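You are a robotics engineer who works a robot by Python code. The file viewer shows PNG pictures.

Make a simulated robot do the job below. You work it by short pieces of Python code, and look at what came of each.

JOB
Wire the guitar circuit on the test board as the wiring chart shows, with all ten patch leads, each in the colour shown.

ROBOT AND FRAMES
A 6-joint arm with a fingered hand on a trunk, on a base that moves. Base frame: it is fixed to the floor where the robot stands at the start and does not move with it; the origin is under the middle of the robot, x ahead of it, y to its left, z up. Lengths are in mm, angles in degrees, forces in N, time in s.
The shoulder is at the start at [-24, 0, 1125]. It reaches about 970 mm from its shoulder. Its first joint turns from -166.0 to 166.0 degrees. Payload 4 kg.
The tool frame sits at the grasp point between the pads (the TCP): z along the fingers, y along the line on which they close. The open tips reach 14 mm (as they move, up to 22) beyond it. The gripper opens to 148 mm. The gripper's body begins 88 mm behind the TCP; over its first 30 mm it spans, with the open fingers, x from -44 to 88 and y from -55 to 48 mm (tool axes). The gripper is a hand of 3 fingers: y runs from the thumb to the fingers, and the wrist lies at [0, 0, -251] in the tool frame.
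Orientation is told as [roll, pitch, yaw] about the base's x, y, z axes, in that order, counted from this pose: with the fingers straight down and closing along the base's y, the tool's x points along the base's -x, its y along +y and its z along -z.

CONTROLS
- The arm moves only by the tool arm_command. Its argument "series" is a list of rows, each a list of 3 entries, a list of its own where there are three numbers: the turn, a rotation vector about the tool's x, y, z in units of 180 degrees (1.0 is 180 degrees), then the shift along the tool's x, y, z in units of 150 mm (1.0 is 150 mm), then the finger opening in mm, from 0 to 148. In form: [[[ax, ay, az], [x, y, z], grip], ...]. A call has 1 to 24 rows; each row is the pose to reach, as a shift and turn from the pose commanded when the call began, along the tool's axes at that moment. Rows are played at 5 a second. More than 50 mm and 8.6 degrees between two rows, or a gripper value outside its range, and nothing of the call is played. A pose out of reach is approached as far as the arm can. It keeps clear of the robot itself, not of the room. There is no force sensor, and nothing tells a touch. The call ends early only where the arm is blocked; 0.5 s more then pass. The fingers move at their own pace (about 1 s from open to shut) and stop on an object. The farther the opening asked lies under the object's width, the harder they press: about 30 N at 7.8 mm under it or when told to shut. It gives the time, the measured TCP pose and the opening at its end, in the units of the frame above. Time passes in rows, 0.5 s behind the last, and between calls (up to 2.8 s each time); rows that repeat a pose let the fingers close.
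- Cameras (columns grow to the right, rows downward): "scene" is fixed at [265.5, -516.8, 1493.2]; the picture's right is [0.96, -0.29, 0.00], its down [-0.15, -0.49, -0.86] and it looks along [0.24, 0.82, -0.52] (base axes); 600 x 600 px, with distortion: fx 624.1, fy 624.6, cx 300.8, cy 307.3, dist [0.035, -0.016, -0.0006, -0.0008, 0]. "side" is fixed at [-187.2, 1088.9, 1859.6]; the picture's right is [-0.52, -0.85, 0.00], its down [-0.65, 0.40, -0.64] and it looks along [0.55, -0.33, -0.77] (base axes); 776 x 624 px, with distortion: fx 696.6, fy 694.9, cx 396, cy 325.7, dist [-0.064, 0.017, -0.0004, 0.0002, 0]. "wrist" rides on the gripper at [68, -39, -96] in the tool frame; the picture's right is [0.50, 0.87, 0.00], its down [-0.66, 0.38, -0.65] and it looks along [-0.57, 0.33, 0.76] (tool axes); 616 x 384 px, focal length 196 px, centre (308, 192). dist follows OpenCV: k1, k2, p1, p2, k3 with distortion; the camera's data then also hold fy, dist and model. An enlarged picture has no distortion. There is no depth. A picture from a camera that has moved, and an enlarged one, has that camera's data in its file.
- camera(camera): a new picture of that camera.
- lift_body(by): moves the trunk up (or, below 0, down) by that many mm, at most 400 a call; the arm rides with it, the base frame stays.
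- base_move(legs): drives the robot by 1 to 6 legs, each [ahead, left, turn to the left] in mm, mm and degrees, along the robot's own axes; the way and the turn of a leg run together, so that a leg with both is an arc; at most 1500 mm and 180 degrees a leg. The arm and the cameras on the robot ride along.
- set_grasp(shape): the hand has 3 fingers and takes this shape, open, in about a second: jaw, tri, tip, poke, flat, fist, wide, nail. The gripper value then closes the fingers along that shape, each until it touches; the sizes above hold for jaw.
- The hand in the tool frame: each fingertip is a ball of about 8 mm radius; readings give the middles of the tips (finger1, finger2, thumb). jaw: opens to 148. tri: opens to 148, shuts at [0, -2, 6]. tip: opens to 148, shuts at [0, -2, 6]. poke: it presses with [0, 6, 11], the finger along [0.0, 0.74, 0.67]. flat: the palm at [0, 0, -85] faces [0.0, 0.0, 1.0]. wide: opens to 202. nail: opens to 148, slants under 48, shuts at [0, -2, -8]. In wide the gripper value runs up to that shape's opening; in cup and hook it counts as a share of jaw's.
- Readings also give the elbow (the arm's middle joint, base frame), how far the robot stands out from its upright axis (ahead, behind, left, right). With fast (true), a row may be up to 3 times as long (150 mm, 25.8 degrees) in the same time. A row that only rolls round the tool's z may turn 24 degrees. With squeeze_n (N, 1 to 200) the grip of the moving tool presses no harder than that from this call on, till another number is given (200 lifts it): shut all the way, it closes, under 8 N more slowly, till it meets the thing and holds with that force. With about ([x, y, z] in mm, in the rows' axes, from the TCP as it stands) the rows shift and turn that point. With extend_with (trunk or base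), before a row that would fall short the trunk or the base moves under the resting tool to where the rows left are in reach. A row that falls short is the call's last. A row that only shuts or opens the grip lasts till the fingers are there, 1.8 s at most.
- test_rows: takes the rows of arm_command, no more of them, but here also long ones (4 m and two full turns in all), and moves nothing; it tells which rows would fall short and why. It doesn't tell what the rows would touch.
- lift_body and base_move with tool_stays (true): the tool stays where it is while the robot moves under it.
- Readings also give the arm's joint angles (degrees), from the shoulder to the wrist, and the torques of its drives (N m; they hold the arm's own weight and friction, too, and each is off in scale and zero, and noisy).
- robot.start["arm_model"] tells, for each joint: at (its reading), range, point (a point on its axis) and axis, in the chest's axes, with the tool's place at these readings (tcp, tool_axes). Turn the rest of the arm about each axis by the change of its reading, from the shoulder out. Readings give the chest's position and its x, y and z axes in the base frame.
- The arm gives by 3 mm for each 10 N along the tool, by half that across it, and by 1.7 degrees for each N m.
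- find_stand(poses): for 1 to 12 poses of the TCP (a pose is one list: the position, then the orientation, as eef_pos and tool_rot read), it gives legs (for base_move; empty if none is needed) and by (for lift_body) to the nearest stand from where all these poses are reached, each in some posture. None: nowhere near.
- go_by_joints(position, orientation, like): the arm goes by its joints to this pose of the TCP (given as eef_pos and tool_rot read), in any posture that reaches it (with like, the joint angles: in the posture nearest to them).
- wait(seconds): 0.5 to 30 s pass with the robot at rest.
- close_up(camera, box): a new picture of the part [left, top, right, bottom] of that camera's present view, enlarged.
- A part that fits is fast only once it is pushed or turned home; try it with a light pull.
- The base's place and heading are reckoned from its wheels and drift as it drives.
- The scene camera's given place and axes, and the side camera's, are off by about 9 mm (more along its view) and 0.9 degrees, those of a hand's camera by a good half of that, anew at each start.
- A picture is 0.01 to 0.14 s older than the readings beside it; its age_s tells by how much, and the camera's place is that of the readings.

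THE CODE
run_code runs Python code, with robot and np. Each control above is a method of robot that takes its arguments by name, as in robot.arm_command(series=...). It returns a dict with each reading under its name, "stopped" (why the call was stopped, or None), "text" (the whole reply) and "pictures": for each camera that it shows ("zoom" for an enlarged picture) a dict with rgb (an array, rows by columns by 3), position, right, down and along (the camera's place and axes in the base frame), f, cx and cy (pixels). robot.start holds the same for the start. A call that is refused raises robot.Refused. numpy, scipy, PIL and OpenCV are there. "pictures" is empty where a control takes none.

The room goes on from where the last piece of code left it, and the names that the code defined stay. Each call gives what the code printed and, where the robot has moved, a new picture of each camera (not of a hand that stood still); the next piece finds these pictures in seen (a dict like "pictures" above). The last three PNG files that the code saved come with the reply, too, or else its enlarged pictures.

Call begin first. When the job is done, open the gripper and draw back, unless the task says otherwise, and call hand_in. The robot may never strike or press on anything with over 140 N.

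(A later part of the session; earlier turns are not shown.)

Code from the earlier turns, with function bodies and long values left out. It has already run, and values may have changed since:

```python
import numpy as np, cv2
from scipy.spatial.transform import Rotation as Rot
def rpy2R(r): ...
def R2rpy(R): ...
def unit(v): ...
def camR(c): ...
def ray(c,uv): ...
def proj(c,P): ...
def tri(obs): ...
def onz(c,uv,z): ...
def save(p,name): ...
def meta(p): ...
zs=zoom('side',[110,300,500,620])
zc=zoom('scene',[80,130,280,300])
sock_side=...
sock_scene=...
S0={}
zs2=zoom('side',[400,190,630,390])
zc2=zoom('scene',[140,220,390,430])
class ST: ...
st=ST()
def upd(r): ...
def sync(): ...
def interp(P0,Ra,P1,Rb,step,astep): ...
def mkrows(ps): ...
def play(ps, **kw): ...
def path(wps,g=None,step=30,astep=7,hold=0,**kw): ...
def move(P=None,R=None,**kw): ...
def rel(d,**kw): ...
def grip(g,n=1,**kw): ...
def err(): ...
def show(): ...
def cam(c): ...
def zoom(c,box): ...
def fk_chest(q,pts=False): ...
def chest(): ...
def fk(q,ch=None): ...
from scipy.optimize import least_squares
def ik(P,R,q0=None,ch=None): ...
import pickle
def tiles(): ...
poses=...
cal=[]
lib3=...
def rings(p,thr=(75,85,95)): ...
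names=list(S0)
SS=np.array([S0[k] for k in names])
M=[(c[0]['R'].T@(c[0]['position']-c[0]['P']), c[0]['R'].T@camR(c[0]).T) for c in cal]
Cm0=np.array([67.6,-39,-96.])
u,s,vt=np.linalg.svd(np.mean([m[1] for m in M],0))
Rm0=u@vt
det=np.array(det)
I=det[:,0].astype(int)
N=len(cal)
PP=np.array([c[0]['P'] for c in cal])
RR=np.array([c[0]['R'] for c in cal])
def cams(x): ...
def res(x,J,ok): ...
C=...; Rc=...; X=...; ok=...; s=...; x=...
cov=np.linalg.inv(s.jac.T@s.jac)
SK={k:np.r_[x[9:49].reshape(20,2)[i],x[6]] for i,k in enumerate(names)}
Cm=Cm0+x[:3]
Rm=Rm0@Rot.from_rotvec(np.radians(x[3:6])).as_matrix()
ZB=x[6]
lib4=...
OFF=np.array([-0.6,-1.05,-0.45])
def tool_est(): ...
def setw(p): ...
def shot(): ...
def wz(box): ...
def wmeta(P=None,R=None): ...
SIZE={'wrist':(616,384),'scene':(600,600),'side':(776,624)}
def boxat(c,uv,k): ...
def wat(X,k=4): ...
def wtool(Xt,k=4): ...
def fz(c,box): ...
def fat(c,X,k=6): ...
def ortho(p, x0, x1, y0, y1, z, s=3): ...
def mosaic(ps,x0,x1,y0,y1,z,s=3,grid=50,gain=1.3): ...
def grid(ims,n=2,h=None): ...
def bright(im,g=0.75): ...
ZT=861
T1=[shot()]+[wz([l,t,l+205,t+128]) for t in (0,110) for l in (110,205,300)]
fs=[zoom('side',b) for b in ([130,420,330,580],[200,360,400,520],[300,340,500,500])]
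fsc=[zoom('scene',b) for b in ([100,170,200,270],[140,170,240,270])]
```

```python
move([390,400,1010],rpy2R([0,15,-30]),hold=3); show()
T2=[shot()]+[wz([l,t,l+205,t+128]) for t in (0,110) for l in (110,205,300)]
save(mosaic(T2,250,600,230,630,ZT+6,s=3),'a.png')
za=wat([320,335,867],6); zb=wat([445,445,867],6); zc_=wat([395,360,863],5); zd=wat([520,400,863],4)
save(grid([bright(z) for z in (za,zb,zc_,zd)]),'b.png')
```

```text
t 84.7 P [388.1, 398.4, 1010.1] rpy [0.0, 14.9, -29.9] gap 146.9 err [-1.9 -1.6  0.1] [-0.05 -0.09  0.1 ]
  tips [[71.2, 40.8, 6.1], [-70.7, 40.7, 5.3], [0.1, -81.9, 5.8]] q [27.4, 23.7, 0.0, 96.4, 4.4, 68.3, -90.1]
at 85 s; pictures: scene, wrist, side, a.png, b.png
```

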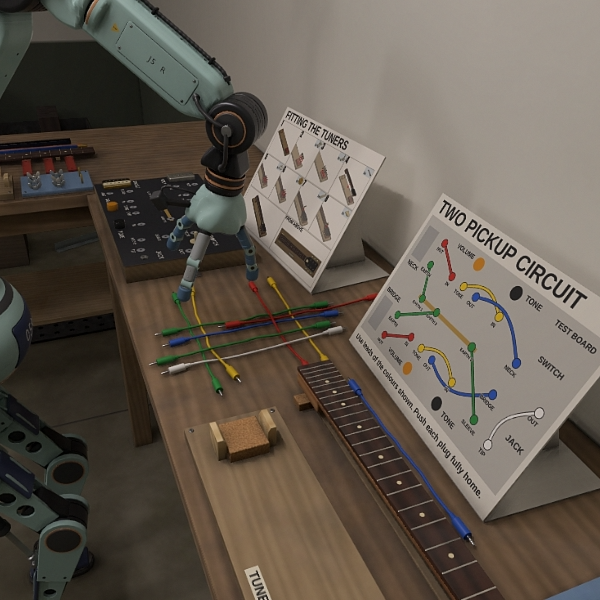

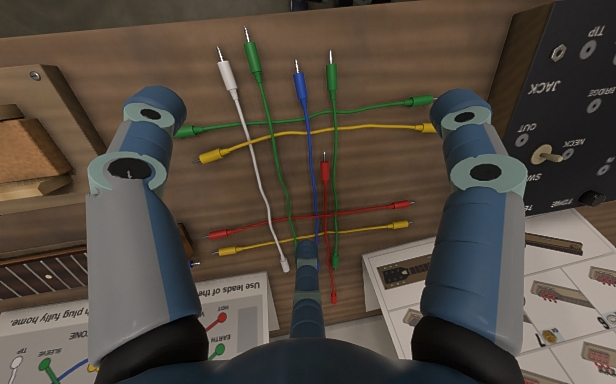

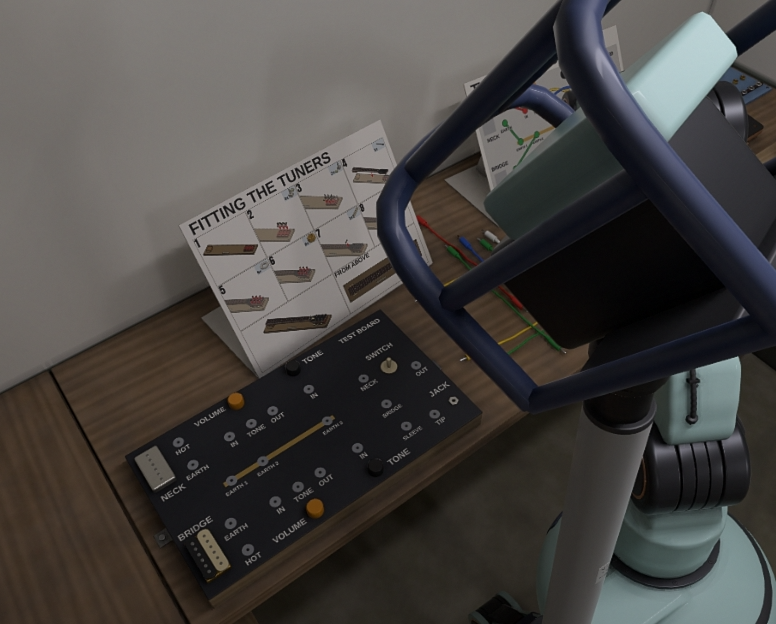

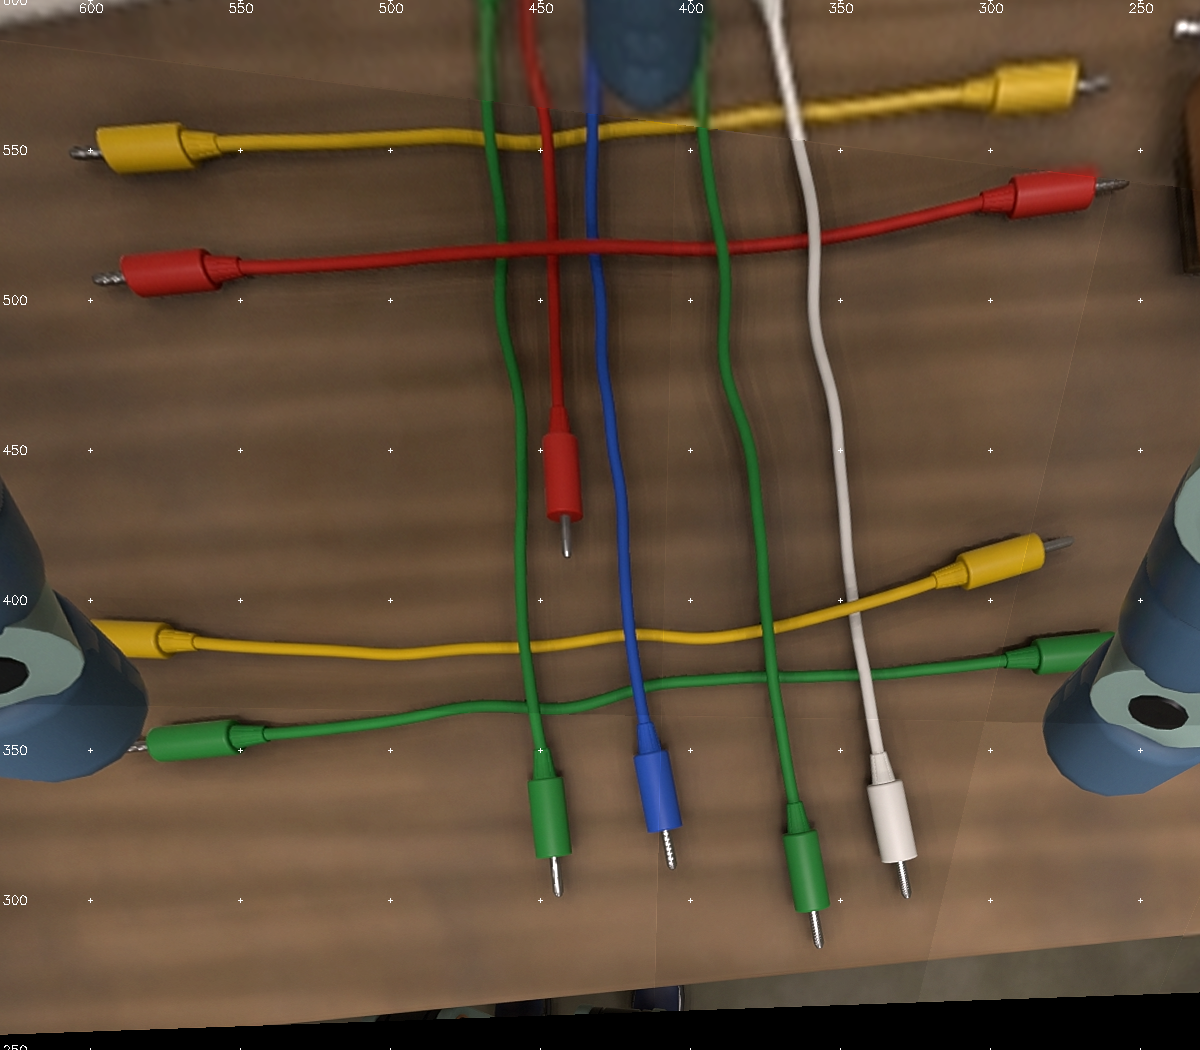

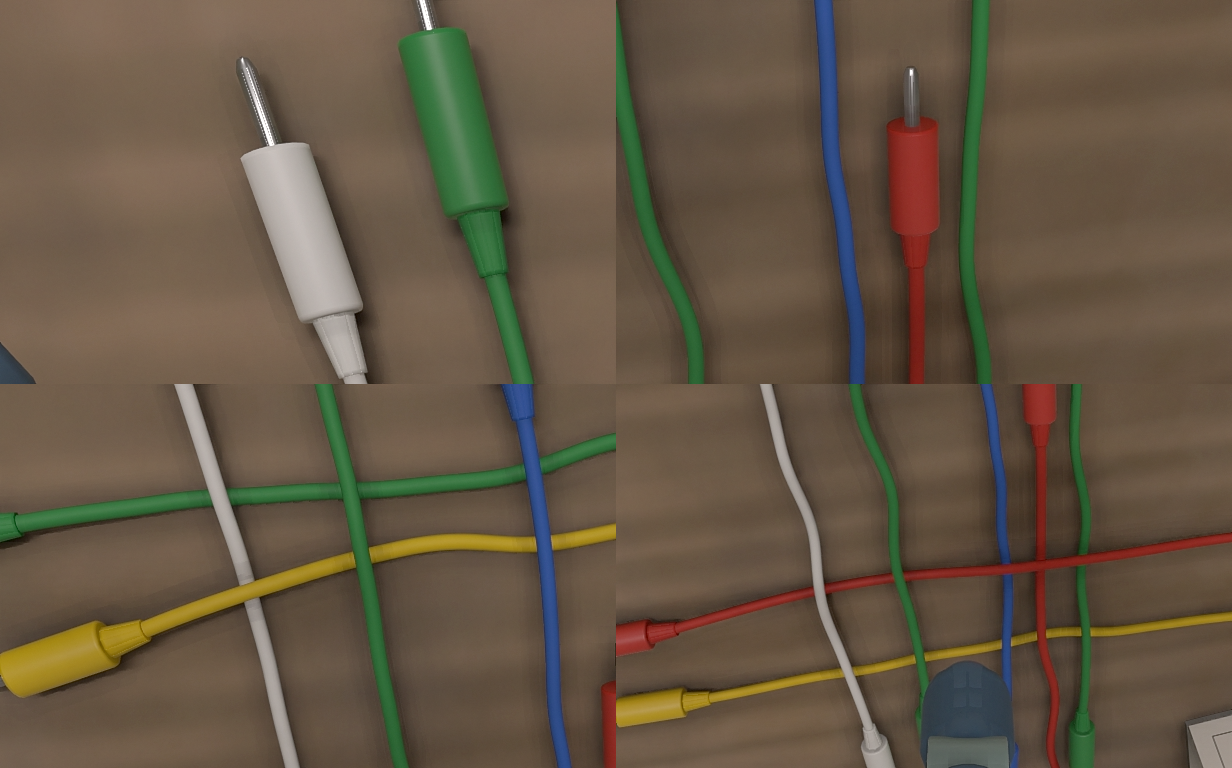

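```python
lib5=r'''
from scipy.optimize import minimize
def cmask(im,col):
    f=cv2.GaussianBlur(im.astype(np.float32),(0,0),0.7); r,g,b=f[...,0],f[...,1],f[...,2]; s=r+g+b+10
    if col=='red': v=((r-np.maximum(g,b))/s-0.27)/0.06; v=np.minimum(v,(0.5-g/(r+1))/0.05)
    elif col=='green': v=((g-np.maximum(r,b))/s-0.10)/0.05
    elif col=='blue': v=((b-g)/s-0.17)/0.035
    elif col=='yellow': v=np.minimum(((g-b)/s-0.22)/0.05,(g/(r+1)-0.66)/0.04)
    elif col=='white': v=np.minimum((b/(r+1)-0.8)/0.05,(r-105)/12); v=np.minimum(v,(1.03-b/(r+1))/0.03)
    return np.clip(v,-1,1)
def fmask(im):
    f=cv2.GaussianBlur(im.astype(np.float32),(0,0),0.7); r,g,b=f[...,0],f[...,1],f[...,2]; s=r+g+b+10
    return (((b-r)/s>0.07)&((b-g)/s<0.15))|(((g-r)/s>0.03)&((g-b)/s<0.05)&((g-b)/s>-0.03))
PR,PL,PIN=6.0,26.0,13.0
_an=np.linspace(0,2*np.pi,28,endpoint=False)
def rim(c,a,s,r):
    e1=unit(np.cross(a,[0.3,0.5,0.81]));e2=np.cross(a,e1)
    return c+a*s+r*(np.outer(np.cos(_an),e1)+np.outer(np.sin(_an),e2))
def pproj(p,X):
    if '_R' not in p: p['_R']=camR(p)
    q=(X-p['position'])@p['_R'].T; return q[...,:2]/q[...,2:]*p['f']+[p['cx'],p['cy']]
def parts(c,a):
    h=PL/2
    return [np.r_[rim(c,a,h,PR),rim(c,a,-h+0.6,PR),rim(c,a,-h,PR-0.6)],np.r_[rim(c,a,-h,3.6),rim(c,a,-h-10,2.4)],np.r_[rim(c,a,h,1.75),rim(c,a,h+PIN-1.5,1.75),rim(c,a,h+PIN,0.6)]]
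def hulls(p,c,a): return [cv2.convexHull(pproj(p,X).astype(np.float32))[:,0,:] for X in parts(c,a)]
def drawplug(p,c,a,im=None,col=(255,0,255)):
    im=np.ascontiguousarray(bright(p)) if im is None else im
    for h in hulls(p,c,a): cv2.polylines(im,[np.round(h*16).astype(np.int32)],True,col,1,cv2.LINE_AA,4)
    return im
def fitplug(ps,col,c0,a0,mode='flat',search=True):
    c0=np.array(c0,float);a0=unit(a0); Ws=[]
    for p in ps:
        w=cmask(p['rgb'],col); w[fmask(p['rgb'])&(w<0)]=0; Ws.append(w)
    e1=unit(np.cross([0,0,1.],a0)) if abs(a0[2])<0.9 else unit(np.cross(a0,[1,0,0])); e2=np.cross(a0,e1)
    def pose(x):
        if mode=='flat': return c0+[x[0],x[1],0],unit(a0+e1*x[2]/15)
        if mode=='flatz': return c0+[x[0],x[1],x[3]],unit(a0+e1*x[2]/15)
        if mode=='tilt': return c0+[x[0],x[1],0],unit(a0+e1*x[2]/15+e2*x[3]/15)
        return c0+x[:3],unit(a0+e1*x[3]/15+e2*x[4]/15)
    def cost(x):
        c,a=pose(x); tot=0
        for p,w in zip(ps,Ws):
            hs=hulls(p,c,a)[:2]; al=np.vstack(hs); l,t=np.maximum(np.floor(al.min(0))-2,0).astype(int); r,b=np.minimum(np.ceil(al.max(0))+3,w.shape[::-1]).astype(int)
            if r<=l or b<=t: continue
            k=3; m=np.zeros(((b-t)*k,(r-l)*k),np.uint8)
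            for h in hs: cv2.fillConvexPoly(m,np.round((((h-[l,t])+0.5)*k-0.5)*16).astype(np.int32),255,cv2.LINE_8,4)
            m=cv2.resize(m,(r-l,b-t),interpolation=cv2.INTER_AREA)/255.
            sc=p['f']/np.linalg.norm(c0-p['position']); tot-=(m*w[t:b,l:r]).sum()/sc**2
        return tot
    n={'flat':3,'flatz':4,'tilt':4}.get(mode,5); x=np.zeros(n)
    for stp in ([3,1,0.4] if search else [1,0.4]):
        s=minimize(cost,x,method='Nelder-Mead',options=dict(initial_simplex=np.vstack([x,x+stp*np.eye(n)]),xatol=0.03,fatol=0.05,maxfev=350)); x=s.x
    c,a=pose(x); return c,a,-s.fun/len(ps)
def adir(deg): return np.array([np.cos(np.radians(deg)),np.sin(np.radians(deg)),0])
def yawof(a): return np.degrees(np.arctan2(a[1],a[0]))
def best(T,c):
    o=[]
    for p in T:
        uv=pproj(p,np.array(c,float)); H,W=p['rgb'].shape[:2]; m=min(uv[0],uv[1],W-uv[0],H-uv[1])/p['f']*np.linalg.norm(c-p['position'])
        o.append((min(m,22)+p['f']/1000,p))
    return max(o,key=lambda t:t[0])[1]
'''
open('lib5.py','w').write(lib5); exec(lib5)
import time
ims=[]; PT={}
for n,col,c,y in [('redX','red',[441,443,867],182),('yN-','yellow',[413,296,867],-72),('rY+','red',[509,574,867],95),('rY-','red',[535,278,867],-80),('gY+','green',[353,566,867],97)]:
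    t=time.time(); ps=[best(T1,np.array(c)),best(T2,np.array(c))]
    c,a,s=fitplug(ps,col,c,adir(y),'flatz'); print(n,c,yawof(a),s,time.time()-t); PT[n]=(c,a)
    for p in ps:
        uv=pproj(p,c).astype(int); im=np.pad(drawplug(p,c,a),((90,90),(90,90),(0,0))); ims.append(im[uv[1]:uv[1]+180,uv[0]:uv[0]+180])
save(grid(ims,4,360),'a.png')
```

```text
redX [442.9  444.06 861.58] -176.7103025350916 399.8406587975308 0.6343343257904053
yN- [413.03 297.52 864.28] -73.35010125608176 598.7521017254771 0.5785233974456787
rY+ [511.74 575.3  862.83] 95.57584816910166 465.97164981726974 0.5470542907714844
rY- [537.36 280.05 863.74] -82.55304296417515 495.1528351077673 0.6615250110626221
gY+ [353.39 568.19 860.91] 95.99429138528858 746.8304637593913 0.7335565090179443
at 85 s; pictures: a.png
```

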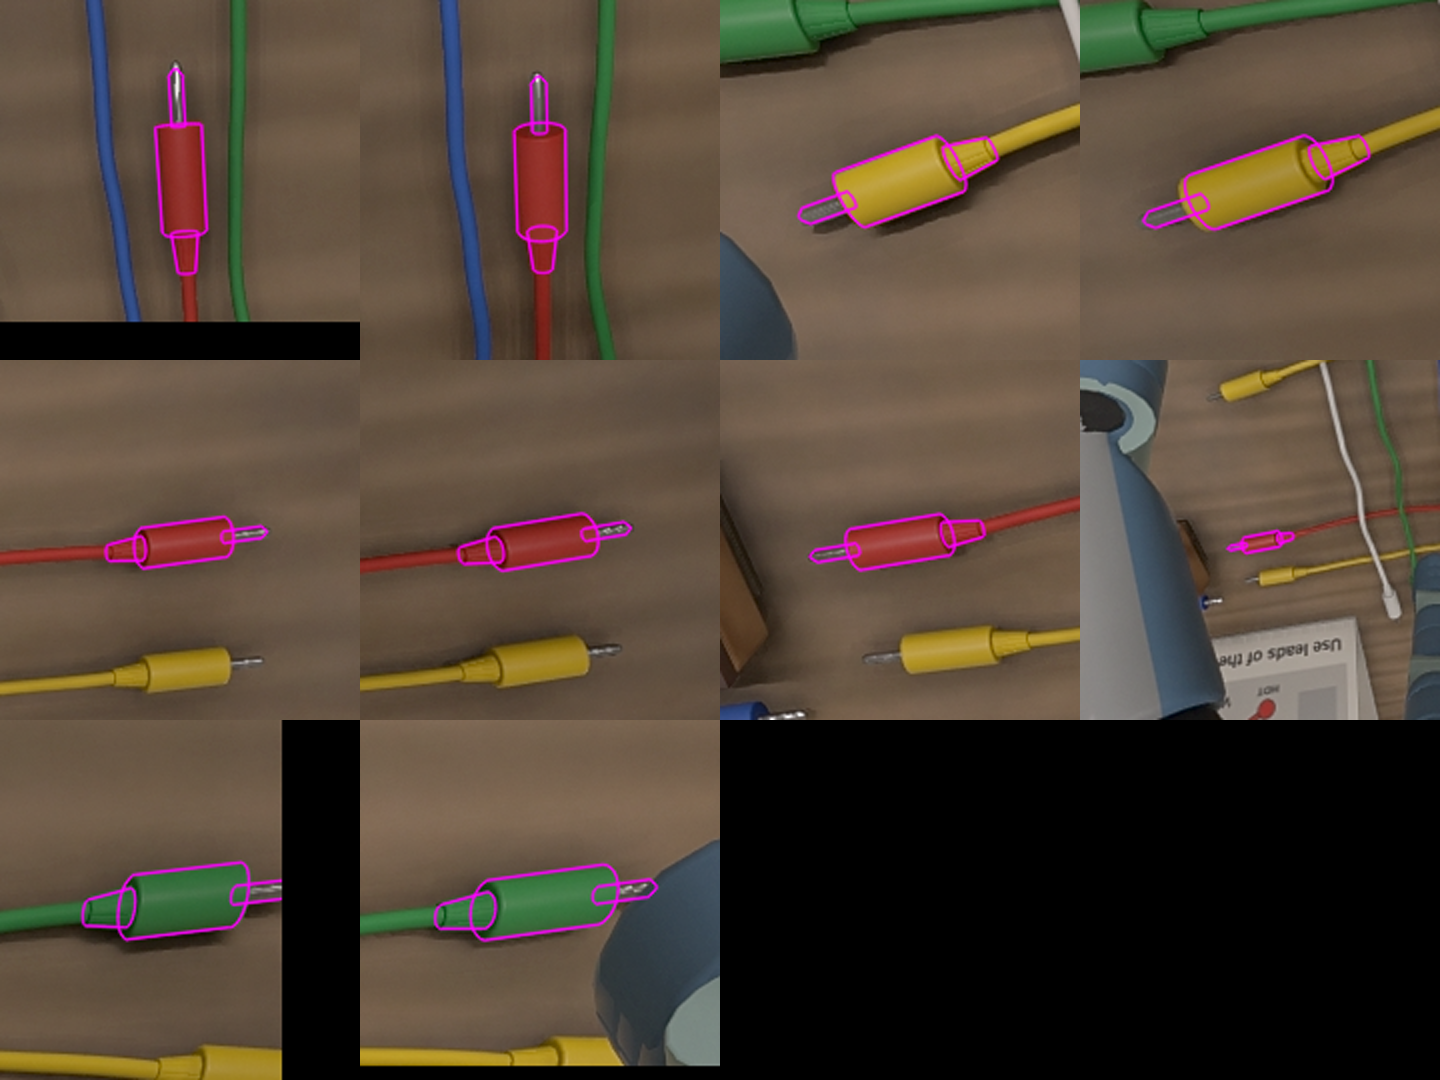

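```python
ZT=856.3; ZP=ZT+6
guess={'W-':('white',[325,333],187),'W+':('white',[623,376],8),'G1-':('green',[308,362],187),'G1+':('green',[608,401],3),'B1-':('blue',[336,411],188),'B1+':('blue',[636,434],0),'G2-':('green',[327,448],185),'G2+':('green',[627,471],2),'RX-':('red',[443,444],183),'RX+':('red',[745,474],3),'RY+':('red',[511,575],95),'RY-':('red',[537,280],-82),'YF+':('yellow',[554,584],92),'YF-':('yellow',[574,285],-86),'YN+':('yellow',[388,592],88),'YN-':('yellow',[413,297],-73),'GY+':('green',[353,568],96),'GY-':('green',[383,271],-85),'B2+':('blue',[596,212],95)}
PG={}
for n,(col,c,y) in guess.items():
    c=np.r_[c,ZP]; ps=[best(T1,c),best(T2,c)]
    if c[0]<345: ps=ps[1:]
    if c[0]>570 or n in('YN+','GY-'): ps=ps[:1]
    c,a,s=fitplug(ps,col,c,adir(y)); PG[n]=(col,c,a); print(n,c,round(yawof(a),1),round(s))
tipx=lambda n:PG[n][1]+26*PG[n][2]
man={'side':[(zs2,(696,429),'W-'),(zs2,(284,128),'W+'),(zs2,(678,470),'G1-'),(zs2,(583,474),'B1-'),(zs2,(543,513),'G2-'),(zs2,(424,382),'RX-'),(zs2,(630,270),'YN-'),(zs2,(701,288),'GY-'),(zs2,(72,351),'YF+'),(zs2,(121,391),'RY+'),(zs2,(213,537),'YN+'),(zs2,(287,564),'GY+'),(zs2,(495,96),'B2+')],
'scene':[(zc2,(52,415),'W-'),(zc2,(498,307),'W+'),(zc2,(23,395),'G1-'),(zc2,(53,350),'B1-'),(zc2,(35,323),'G2-'),(zc2,(187,305),'RX-'),(zc2,(240,436),'YN-'),(zc2,(197,469),'GY-'),(zc2,(490,270),'B1+'),(zc2,(463,248),'G2+'),(zc2,(471,295),'G1+')]}
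FC={}; SKa=np.array([SK[k] for k in names])
for cn,pics,z0,pk in [('side',fs,zs,sock_side),('scene',fsc,zc,sock_scene)]:
    c0=meta(robot.start['pictures'][cn]); Rc0=camR(c0)
    nrm=lambda p,uv:(np.array(uv,float)-[p['cx'],p['cy']])/p['f']
    base=np.array([nrm(z0,pk[k]) for k in names]); ob=[]
    for p in pics:
        for uv,d in rings(p):
            n_=nrm(p,uv); dd=np.linalg.norm(base-n_,axis=1)*650
            if dd.min()<2: ob.append((n_,SKa[dd.argmin()],0.06))
    ns=len(ob); ob+=[(nrm(p,uv),tipx(n),0.4) for p,uv,n in man[cn]]
    U=np.array([o[0] for o in ob]);Xw=np.array([o[1] for o in ob]);sg=np.array([o[2] for o in ob])
    def f(x):
        q=(Xw-c0['position']-x[:3])@(Rot.from_rotvec(np.radians(x[3:])).as_matrix()@Rc0).T
        return np.r_[((q[:,:2]/q[:,2:]-U)*650/sg[:,None]).ravel(),x[:3]/12,x[3:]/1.]
    s=least_squares(f,np.zeros(6),loss='soft_l1'); e=s.fun[:-6].reshape(-1,2)*sg[:,None]
    print(cn,s.x,ns,e[:ns].std(0),'\n',e[ns:].T)
    Rn=Rot.from_rotvec(np.radians(s.x[3:])).as_matrix()@Rc0
    c0.update(position=c0['position']+s.x[:3],right=Rn[0],down=Rn[1],along=Rn[2]); FC[cn]=c0
pickle.dump(dict(FC=FC,SK=SK,Cm=Cm,Rm=Rm,ZB=ZB,ZT=ZT,PG=PG),open('calib.pkl','wb'))
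sd,sc=FC['side'],FC['scene']
print('tuner chart', [tri([(sd,a),(sc,b)]) for a,b in [((181,226),(288,107)),((381,121),(386,156)),((431,264),(307,294))]], onz(sd,(256,378),ZT))
print('circuit chart', [tri([(sd,a),(sc,b)]) for a,b in [((464,82),(443,193)),((501,224),(347,342)),((636,156),(484,521))]], 'top', ray(sd,(616,27)))
print('board',[onz(sd,uv,ZB) for uv in [(126,459),(382,310),(481,412),(209,599)]])
```

```text
W- [325.97 331.61 862.3 ] -168.4 655
W+ [620.83 376.   862.3 ] 8.3 301
G1- [309.43 360.87 862.3 ] -169.9 694
G1+ [604.68 400.41 862.3 ] 4.8 355
B1- [336.21 411.23 862.3 ] -169.1 515
B1+ [632.82 434.09 862.3 ] -0.9 329
G2- [327.34 448.   862.3 ] -173.2 564
G2+ [624.18 470.27 862.3 ] 2.1 341
RX- [442.85 443.98 862.3 ] -176.6 412
RX+ [735.72 472.8  862.3 ] 5.9 330
RY+ [512.02 575.64 862.3 ] 95.3 477
RY- [538.02 279.51 862.3 ] -82.8 502
YF+ [553.97 583.01 862.3 ] 94.4 460
YF- [573.47 286.76 862.3 ] -86.5 430
YN+ [387.87 591.29 862.3 ] 87.7 757
YN- [413.35 296.85 862.3 ] -73.5 610
GY+ [353.5  567.21 862.3 ] 95.8 764
GY- [382.72 271.67 862.3 ] -84.4 964
B2+ [595.87 209.93 862.3 ] 94.8 507
side [ 3.77  2.97 -1.42  0.58  0.02 -0.58] 33 [0.04 0.03] 
 [[-0.   -1.81 -0.13 -0.47 -0.67 -1.65 -0.62 -0.92 -1.78 -2.04 -1.67 -1.74  0.14]
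 [ 0.51 -0.8   0.13  0.43  0.29  0.33  0.14  0.37 -0.14 -0.21  0.28  0.49 -0.76]]
scene [ 2.81  1.23 -4.84 -0.02 -0.76  1.1 ] 29 [0.05 0.03] 
 [[0.87 2.62 0.87 1.54 1.52 2.49 2.01 1.09 2.05 2.55 1.5 ]
 [3.04 1.45 2.31 2.09 2.15 1.48 2.5  2.43 1.13 1.16 1.16]]
tuner chart [(array([ 685.35,  957.79, 1124.54]), array([1.35, 1.35])), (array([ 761.54,  547.68, 1125.14]), array([3.12, 3.12])), (array([610.86, 525.66, 863.91]), array([3.4, 3.4]))] [550.52 936.72 856.3 ]
circuit chart [(array([ 779.64,  348.88, 1126.8 ]), array([1., 1.])), (array([627.87, 338.57, 867.34]), array([3.78, 3.78])), (array([654.22, -75.51, 864.97]), array([1.4, 1.4]))] top (array([-183.43, 1091.87, 1858.18]), array([ 0.58, -0.69, -0.44]))
board [array([ 483.51, 1181.98,  901.11]), array([534.98, 685.9 , 901.11]), array([263.26, 662.4 , 901.11]), array([ 213.89, 1153.47,  901.11])]
at 85 s; pictures: none, as the robot has not moved
```

```python
OB={}
for cn,pics,z0,pk in [('side',fs,zs,sock_side),('scene',fsc,zc,sock_scene)]:
    base=np.array([nrm(z0,pk[k]) for k in names]); ob=[]
    for p in pics:
        for uv,d in rings(p):
            n_=nrm(p,uv); dd=np.linalg.norm(base-n_,axis=1)*650
            if dd.min()<2: ob.append((n_,SKa[dd.argmin()]))
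    OB[cn]=ob
def tipz(n,z):
    c=PG[n][1]; o=T2[0]['position'] if c[0]<345 else T1[0]['position'] if (c[0]>570 or n in('YN+','GY-')) else 0.5*(T1[0]['position']+T2[0]['position'])
    X=tipx(n); return o+(X-o)*(z-o[2])/(X[2]-o[2])
def ff(x,ret=False):
    out=[];cs={}
    for k,cn in enumerate(['side','scene']):
        c0=meta(robot.start['pictures'][cn]); y=x[6*k:6*k+6]; Rn=Rot.from_rotvec(np.radians(y[3:])).as_matrix()@camR(c0); pos=c0['position']+y[:3]
        Xs=np.array([o[1] for o in OB[cn]]); cen=SKa.mean(0); Xs=cen+(Xs-cen)*(1+x[13]/1000)+[0,0,x[14]]
        q=(Xs-pos)@Rn.T; e1=(q[:,:2]/q[:,2:]-np.array([o[0] for o in OB[cn]]))*650
        q=(np.array([tipz(n,x[12]) for p,uv,n in man[cn]])-pos)@Rn.T; e2=(q[:,:2]/q[:,2:]-np.array([nrm(p,uv) for p,uv,n in man[cn]]))*650
        out+=[e1.ravel()/0.08,e2.ravel()/0.4,y[:3]/12,y[3:]/1]
        if ret: print(cn,y,e1.std(0),'\n',e2.T); c0.update(position=pos,right=Rn[0],down=Rn[1],along=Rn[2]); cs[cn]=c0
    return cs if ret else np.concatenate(out+[[x[13]/3,x[14]/1.2]])
s=least_squares(ff,np.r_[np.zeros(12),862,0,0]); FC2=ff(s.x,True); print(s.x[12:], np.sqrt(np.diag(np.linalg.inv(s.jac.T@s.jac)))[12:])
```

```text
side [ 1.74  3.21  0.39  0.51  0.06 -0.57] [0.06 0.03] 
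 [[-0.47 -1.1  -0.52 -0.41 -0.43 -1.16 -0.93 -1.61  0.1  -0.33 -0.64 -0.66  0.16]
 [-0.18 -0.52 -0.77 -0.5  -0.84 -0.26  0.04  0.04 -0.59 -0.84 -1.1  -0.98 -0.37]]
scene [ 3.3  -0.9  -2.74 -0.03 -0.74  1.15] [0.08 0.02] 
 [[ 0.75  0.52  0.98  1.44  1.56  1.82  0.82  0.47  0.1   0.78 -0.41]
 [ 0.78  0.11  0.24  0.44  0.72  0.13  0.08 -0.31  0.03  0.19 -0.12]]
[866.45   1.65   1.16] [0.36 0.49 0.4 ]
at 85 s; pictures: none, as the robot has not moved
```

```python
FC=FC2
Pq=np.array([400,420,1000.]); v=unit(Pq+[0,0,40]-FC['scene']['position'])
zt=unit(np.array([0,0,-1.])+v*v[2]); yt=unit(np.cross(zt,v)); 
yt=yt if yt[0]>0 else -yt
Rq=np.c_[np.cross(yt,zt),yt,zt]; print(R2rpy(Rq), ik(Pq,Rq))
move(Pq,Rq,g=40,hold=2)
def planeview(p,O,e1,e2,r1,r2,s):
    a=r1[0]+(np.arange(int((r1[1]-r1[0])*s))+.5)/s; b=r2[0]+(np.arange(int((r2[1]-r2[0])*s))+.5)/s
    B,A=np.meshgrid(b,a,indexing='ij'); uv=pproj(p,O+A[...,None]*e1+B[...,None]*e2).astype(np.float32)
    im=bright(cv2.remap(p['rgb'],uv[...,0],uv[...,1],cv2.INTER_CUBIC),0.7)
    for i in range(int(np.ceil(r1[0]/10))*10,r1[1],10):
        for j in range(int(np.ceil(r2[0]/10))*10,r2[1],10):
            cv2.drawMarker(im,(int((i-r1[0])*s),int((j-r2[0])*s)),(255,255,0) if i and j else (255,0,0),cv2.MARKER_CROSS,4,1)
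    return im
ims=[]
for g in (30,13):
    grip(g,5); show(); P,R=tool_est()
    p=fat('scene',P-R[:,2]*50,5.5); ims.append(planeview(p,P,R[:,1],R[:,2],(-70,70),(-130,25),5))
save(np.hstack(ims),'a.png'); save(bright(wtool([0,0,0],3)),'b.png')
```

```text
[  0.   -25.44 -97.97] (array([  9.84,  15.42,   0.  , 114.5 , -33.96,  47.05,  22.56]), np.float64(9.069735319846299e-12))
t 89.2 P [400.0, 419.5, 1000.1] rpy [0.0, -25.4, -97.7] gap 30.6 err [ 0.  -0.5  0.1] [ 0.04 -0.01  0.27]
  tips [[20.4, 11.4, 6.1], [-20.8, 11.5, 6.0], [-0.6, -23.4, 5.7]] q [10.0, 15.3, 0.0, 114.7, -33.9, 46.7, 22.3]
t 91.2 P [400.0, 419.5, 1000.1] rpy [0.0, -25.4, -97.7] gap 14.1 err [ 0.  -0.5  0.1] [ 0.04 -0.01  0.27]
  tips [[12.1, 6.7, 6.4], [-11.8, 6.7, 5.4], [-0.2, -15.1, 5.7]] q [10.0, 15.3, 0.0, 114.7, -33.9, 46.7, 22.3]
at 91 s; pictures: scene, wrist, side, a.png, b.png
```

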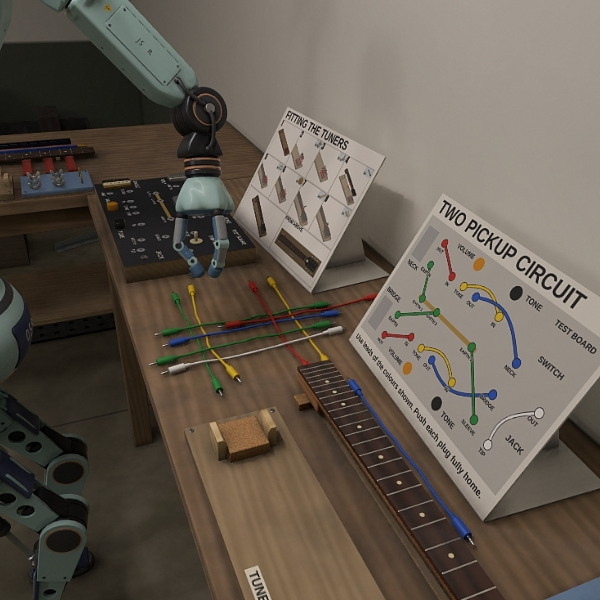

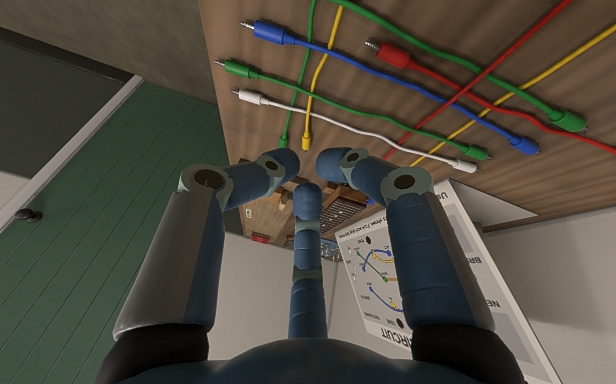

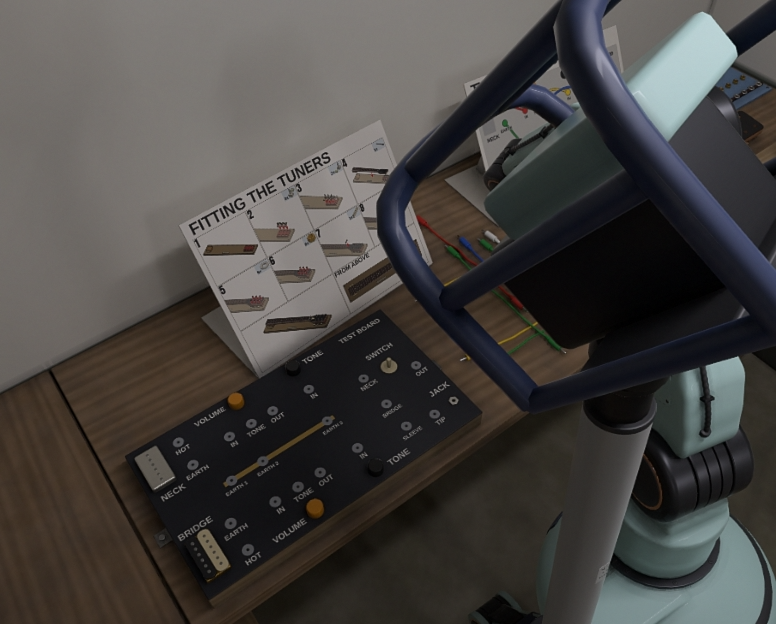

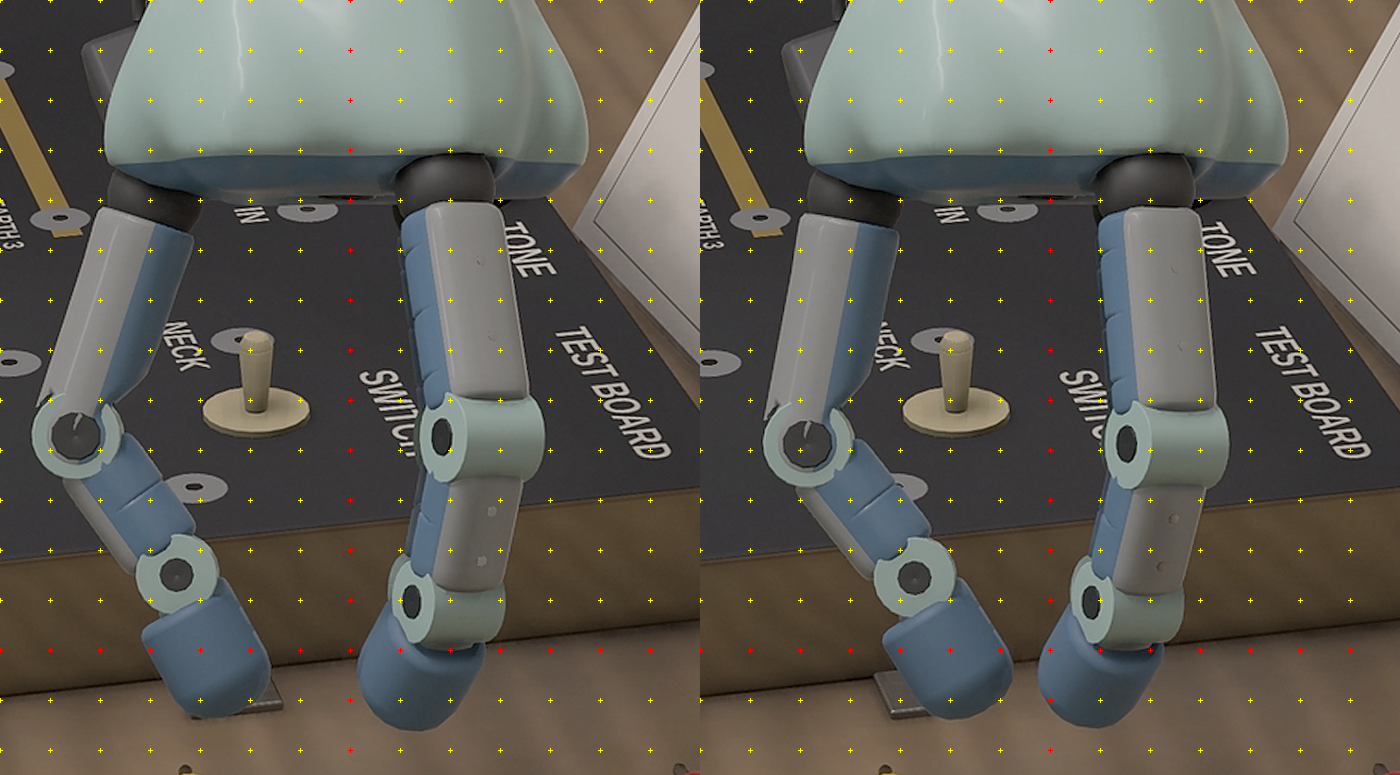

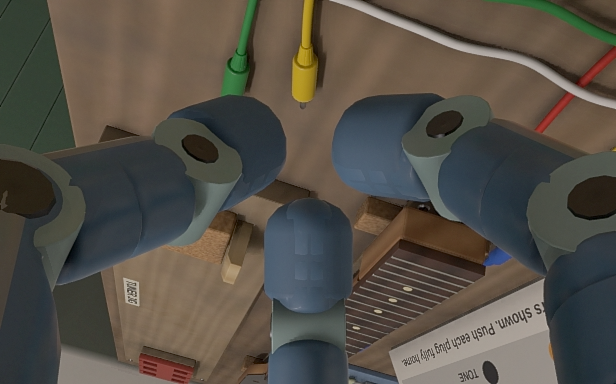

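```python
lib6=r'''
from scipy.spatial import cKDTree
UP=np.array([0,0,1.])
FD=[np.array([np.cos(np.radians(t)),np.sin(np.radians(t)),0]) for t in (30,150,-90)]
def hand_spheres(g):
    r=8+g/2; k=(r-14.5)
    J=[(40,-93,10),(48.5+0.75*k if k<20 else 63.5+0.1*(k-20),-42,10.5),(27+0.92*k,-15,9.5),(r,6,8)]; out=[];tag=[]
    for fi,d in enumerate(FD):
        for (r0,z0,s0),(r1,z1,s1) in zip(J[:-1],J[1:]):
            for t in (0,.25,.5,.75): out.append(np.r_[d*(r0+(r1-r0)*t)+[0,0,z0+(z1-z0)*t],s0+(s1-s0)*t]); tag.append('f%d'%fi)
        out.append(np.r_[d*r+[0,0,6],8]); tag.append('tip%d'%fi)
        out.append(np.r_[d*34+[0,0,-106],16]); tag.append('palm')
    for z,s in [(-128,42),(-150,36),(-175,33),(-205,40),(-251,62)]: out.append([0,0,z,s]); tag.append('body%d'%z)
    cd=unit([68,-39,0])
    for rr,z,s in [(84,-104,22),(60,-118,14),(80,-130,14)]: out.append(np.r_[cd*rr+[0,0,z],s]); tag.append('cam')
    return np.array(out,float),tag
def quadpts(a,b,c,d,s=8):
    a,b,c,d=map(lambda v:np.array(v,float),(a,b,c,d)); n=int(np.linalg.norm(b-a)/s)+2;m=int(np.linalg.norm(d-a)/s)+2
    u,v=np.meshgrid(np.linspace(0,1,n),np.linspace(0,1,m)); u=u.reshape(-1,1);v=v.reshape(-1,1)
    return (1-v)*((1-u)*a+u*b)+v*((1-u)*d+u*c)
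def cylpts(x,y,r,z0,z1):
    return np.array([[x+rr*np.cos(t),y+rr*np.sin(t),z] for z in np.linspace(z0,z1,int((z1-z0)/3)+2) for rr in (r,r/2) for t in np.linspace(0,6.28,16)])
OBS={}
def setobs(name,pts): OBS[name]=cKDTree(pts)
def clear(P,R,g=24,q=None,skip=()):
    S,tag=hand_spheres(g); C=P+S[:,:3]@R.T; rad=S[:,3]; tag=list(tag)
    if q is not None:
        pts=fk(q)[2]; 
        for t in np.linspace(0,1,7):
            C=np.vstack([C,pts[2]*(1-t)+pts[4]*t,pts[1]*(1-t)+pts[2]*t]); rad=np.r_[rad,60,65]; tag+=['fore','upper']
    out={}
    nt=np.array([not t.startswith('tip') for t in tag]); tag=np.array(tag)
    on=C[:,0]+rad>260-0.105*(C[:,1]-400)
    d=np.where(on&nt,C[:,2]-rad-ZT,999); i=d.argmin(); out['table']=(round(d[i],1),str(tag[i]))
    for n,t in OBS.items():
        if n in skip: continue
        d=t.query(C)[0]-rad
        if n=='board': d=np.where(nt,d,999)
        i=d.argmin(); out[n]=(round(d[i],1),str(tag[i]))
    return out
def near(o,lim=30): return {k:(float(v[0]),v[1]) for k,v in sorted(o.items(),key=lambda t:t[1][0]) if v[0]<lim}
def frame(z,u,third=2):
    z=unit(z);u=unit(u-z*(u@z)); d=FD[third]; A=np.c_[d,np.cross([0,0,1.],d),[0,0,1.]]; B=np.c_[u,np.cross(z,u),z]; return B@A.T
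def pickR(a,e,third=2):
    e=np.radians(e); return frame(a*np.cos(e)-UP*np.sin(e),a*np.sin(e)+UP*np.cos(e),third)
def Mtool(r,third=2): return np.array([0,0,6.])-FD[third]*r/2
def iks(P,R):
    out=[];c,C=chest(); w=P-R[:,2]*251-c; j1=-np.degrees(np.arctan2(w[1],w[0]))
    for j5,j6 in [(0,60),(90,60),(-90,60),(0,-50),(150,50),(-150,50),(90,-60),(-90,-60)]:
        for j7 in (-120,0,120):
            q,r=ik(P,R,np.array([j1,25,0,90,j5,j6,j7]))
            if r<0.5 and all(np.abs(q-o).max()>5 for o in out): out.append(q)
            if r<0.5: break
    return out
def simpath(wps,g=24,lim=25,q0=None,P0=None,Ra=None,verbose=True):
    q=st.q if q0 is None else q0; P0=st.Pc if P0 is None else P0; Ra=st.Rc if Ra is None else Ra; worst={}; ok=True; qs=[]
    for w in wps:
        P1=P0 if w[0] is None else np.array(w[0],float); Rb=Ra if w[1] is None else w[1]
        for P,R in interp(P0,Ra,P1,Rb,30,10):
            q2,r=ik(P,R,q)
            if r>0.5 or np.abs(q2-q).max()>40:
                if ok and verbose: print('  IK trouble at',P,q2,round(r,1))
                ok=False
            q=q2; qs.append(q)
            for k,v in clear(P,R,g,q).items():
                if k not in worst or v[0]<worst[k][0]: worst[k]=v
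        P0,Ra=P1,Rb
    if verbose: print('  ok' if ok else '  BAD','end q',q,near(worst,lim))
    return ok,q,worst,np.array(qs)
'''
open('lib6.py','w').write(lib6); exec(lib6)
ZT=859.; ZP=865.
BC=[(483.5,1182),(535,686),(263,662),(214,1153.5)]
setobs('board',np.vstack([quadpts(*[(*c,ZB) for c in BC],s=3)]+[quadpts((*BC[i],ZT),(*BC[i-1],ZT),(*BC[i-1],ZB),(*BC[i],ZB),s=3) for i in range(4)]))
setobs('tchart',quadpts((550,937,859),(608,524,859),(761,547,1125),(685,958,1125)))
setobs('cchart',quadpts((628,341,859),(654,-76,859),(806,-66,1127),(780,350,1127)))
sd,sc=FC['side'],FC['scene']
zs_=dict(zs,**{k:sd[k] for k in('position','right','down','along')}); zc2_=dict(zc,**{k:sc[k] for k in('position','right','down','along')})
KN={}
for n,a,b in [('nVOL',(258,191),(384,232)),('nTK',(369,127),(421,280)),('bVOL',(411,399),(96,267)),('bTK',(528,319),(118,319)),('sw',(553,113),(347,350)),('jack',(678,193),(191,424)),('npu',(98,324),(302,178)),('bpu',(203,494),(109,201))]:
    KN[n],e=tri([(zs_,a),(zc2_,b)]); print(n,KN[n],e)
zs2_=dict(zs2,**{k:sd[k] for k in('position','right','down','along')}); zc3_=dict(zc2,**{k:sc[k] for k in('position','right','down','along')})
print('neck end',tri([(zs2_,(533,86)),(zc3_,(455,383))]),tri([(zs2_,(596,131)),(zc3_,(377,400))]))
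print('jig',tri([(zs2_,(694,180)),(zc3_,(326,497))]), tri([(sd,(646,228)),(sc,(265,409))]))
```

```text
nVOL [488.25 991.69 916.38] [0.73 0.73]
nTK [499.61 882.17 915.41] [0.8 0.8]
bVOL [253.09 968.26 915.85] [0.26 0.26]
bTK [264.69 859.05 915.32] [0.45 0.45]
sw [420.62 741.09 924.92] [0.32 0.32]
jack [304.27 687.58 905.23] [0.08 0.08]
npu [ 439.9  1148.39  914.51] [0.36 0.36]
bpu [ 269.39 1129.54  912.77] [0.88 0.88]
neck end (array([557.53, 243.72, 904.52]), array([1.88, 1.88])) (array([502.04, 238.35, 905.08]), array([1.59, 1.59]))
jig (array([454.77, 188.44, 874.4 ]), array([1.44, 1.44])) (array([427.52, 137.11, 920.62]), array([1.23, 1.23]))
at 91 s; pictures: none, as the robot has not moved
```

```python
setobs('knobs',np.vstack([cylpts(*KN[n][:2],12,ZB,916) for n in('nVOL','nTK','bVOL','bTK')]))
setobs('switch',np.vstack([cylpts(*KN['sw'][:2],4,ZB,926),cylpts(*KN['sw'][:2],13,ZB,904)]))
def boxpts(c,yaw,lx,ly,z0,z1,s=4):
    e1=adir(yaw)*lx/2;e2=adir(yaw+90)*ly/2;c=np.r_[c[:2],0];K=[c+e1+e2,c+e1-e2,c-e1-e2,c-e1+e2]
    return np.vstack([quadpts(*[k+UP*z1 for k in K],s=s)]+[quadpts(K[i]+UP*z0,K[i-1]+UP*z0,K[i-1]+UP*z1,K[i]+UP*z1,s=s) for i in range(4)])
setobs('pickups',np.vstack([boxpts(KN[n],5.6,72,40,ZB,915) for n in('npu','bpu')]))
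setobs('neck',boxpts([555,-8],5.8,58,500,ZT,906))
setobs('jig',np.vstack([boxpts([408,-70],5.8,150,510,ZT,876),boxpts([398,112],5.8,85,70,ZT,921)]))
def pickpose(c,a,e,zs,back=6.5,r=16.5,third=2,h=0):
    R=pickR(a,e,third); M=np.r_[(c-a*back)[:2],zs+8+h]; return M-R@Mtool(r,third),R
col,c,a=PG['G1+']; c=np.array([603,400.2,ZP])
Pp,Rp=pickpose(c,a,35,ZT,r=20); print(Pp,R2rpy(Rp),iks(Pp,Rp))
wps=[([440,420,1030],rpy2R([0,-15,-130])),(Pp+[-40,0,110],Rp),(Pp+[0,0,45],Rp)]
ok,q,w,_=simpath(wps,30); simpath(wps+[(Pp,Rp)],24)
```

```text
[597.34 399.72 878.63] [-55.     0.    94.82] [array([  27.07,   43.76,    0.  ,  109.28,  -45.03,  -41.14, -159.56]), array([ 27.09,  43.76,   0.  , 109.28, 134.95,  41.13,  20.45])]
  ok end q [ 27.41  37.7    0.   110.87 130.57  38.21  25.76] {}
  ok end q [ 27.09  43.76   0.   109.28 134.95  41.13  20.45] {'table': (1.4, 'f0')}
at 91 s; pictures: none, as the robot has not moved
```

```python
ok,q,w,qs=simpath(wps,30); print(qs[::3])
path(wps,g=26,step=25,astep=6,hold=3); show()
pw=wat(c,4); c1,a1,s=fitplug([pw],col,c,a); print(c1,yawof(a1),s)
c2,a2,s=fitplug([pw,best(T1,c)],col,c,a,'flatz'); print(c2,yawof(a2),s)
ps=fat('scene',c+[-20,0,25],6)
save(grid([drawplug(pw,c1,a1),drawplug(ps,c1,a1)],2,600),'a.png')
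```

```text
ok end q [ 27.41  37.7    0.   110.87 130.57  38.21  25.76] {}
[[ 11.02  16.84   0.   109.56 -27.89  51.15  23.68]
 [ 15.11  21.31   0.    95.59 -13.08  62.76  31.52]
 [ 22.82  24.41   0.    90.98   5.93  62.57  39.31]
 [ 29.37  25.62   0.    93.05  25.61  57.48  46.67]
 [ 33.66  25.52   0.   100.46  48.89  48.73  49.74]
 [ 34.42  25.37   0.   110.25  80.8   40.2   44.54]
 [ 30.39  26.37   0.   118.68 123.2   37.4   31.95]
 [ 27.41  37.7    0.   110.87 130.57  38.21  25.76]]
t 99.4 P [596.3, 399.0, 924.1] rpy [-55.3, -0.1, 94.9] gap 27.0 err [-1.04 -0.72  0.47] [ 0.13 -0.29  0.08]
  tips [[17.9, 10.2, 6.5], [-18.0, 10.2, 6.1], [-0.1, -20.3, 6.2]] q [27.4, 37.9, 0.0, 111.1, 131.0, 38.7, 25.4]
[597.57 400.75 865.  ] 4.2173458750864885 184.65015459514592
[600.02 400.26 866.62] 4.61672074241577 254.9314246275219
at 99 s; pictures: scene, wrist, side, a.png
```

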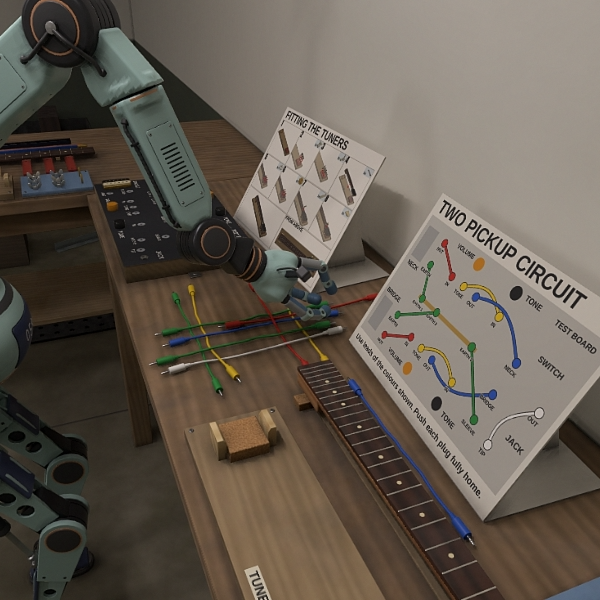

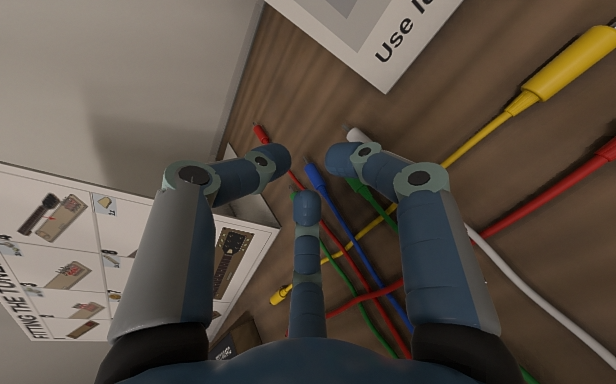

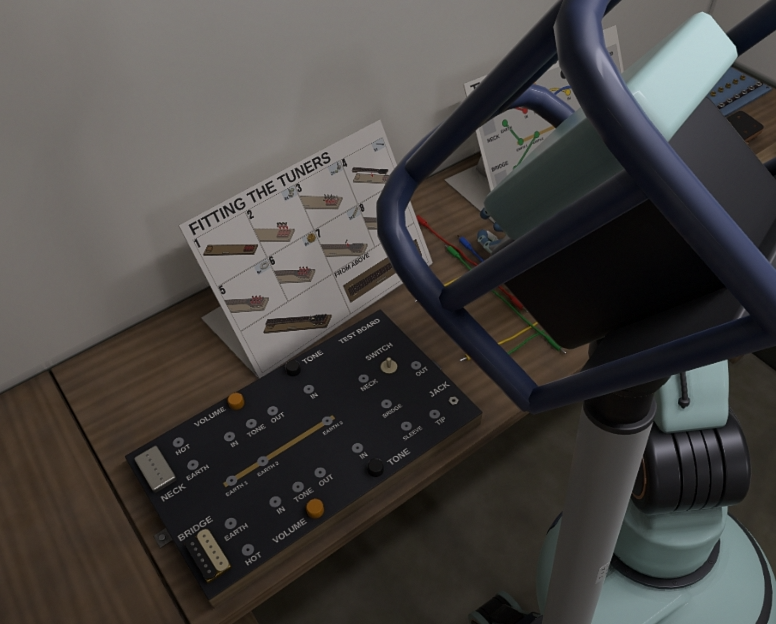

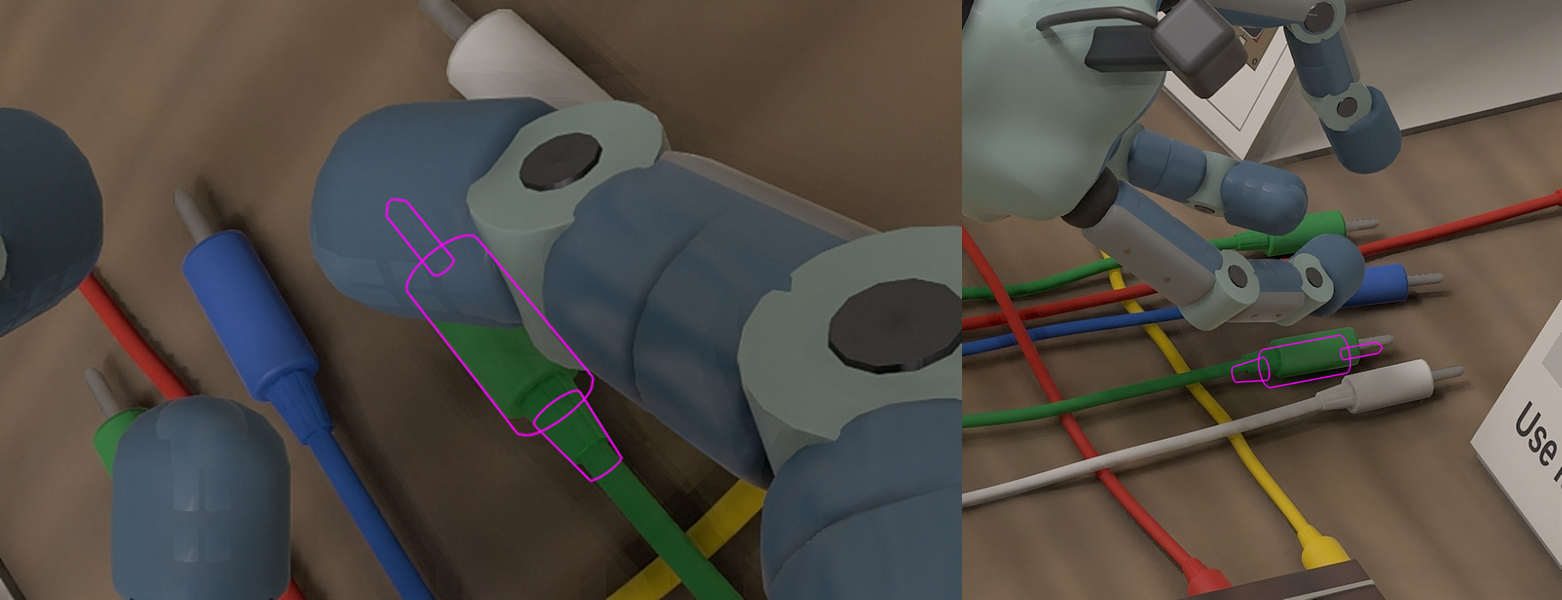

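```python
move(st.Pc+[-15,0,12],g=26); grip(80,3); show()
pw=wat(c,4); ps=fat('scene',c+[-20,0,25],6)
for pp,md in [([pw],'flat'),([pw],'flatz'),([pw,best(T1,c)],'flatz'),([pw,ps],'flatz'),([pw,ps,best(T1,c)],'free')]:
    c1,a1,s=fitplug(pp,col,c,a,md); print(md,len(pp),c1,a1,yawof(a1),s)
save(grid([drawplug(pw,c1,a1),drawplug(ps,c1,a1)],2,600),'a.png')
```

```text
t 101.4 P [581.2, 398.9, 936.0] rpy [-55.3, -0.1, 94.9] gap 79.5 err [-1.14 -0.82  0.37] [ 0.13 -0.29  0.08]
  tips [[40.9, 23.8, 5.2], [-41.2, 23.5, 6.1], [0.6, -48.3, 5.2]] q [28.4, 35.2, 0.0, 114.0, 130.0, 39.3, 25.5]
flat 1 [599.66 401.06 865.  ] [1.   0.08 0.  ] 4.695429199980931 411.43181232456027
flatz 1 [599.55 400.92 865.26] [1.   0.08 0.  ] 4.5829071598365285 411.732506789797
flatz 2 [598.99 400.29 866.75] [1.   0.08 0.  ] 4.570872339604795 365.600267289963
flatz 2 [598.13 399.56 868.28] [1.   0.07 0.  ] 4.00128821157033 348.2107542101131
free 3 [599.44 400.17 867.69] [1.   0.07 0.  ] 4.25543648501177 338.08347057890404
at 101 s; pictures: scene, wrist, side, a.png
```

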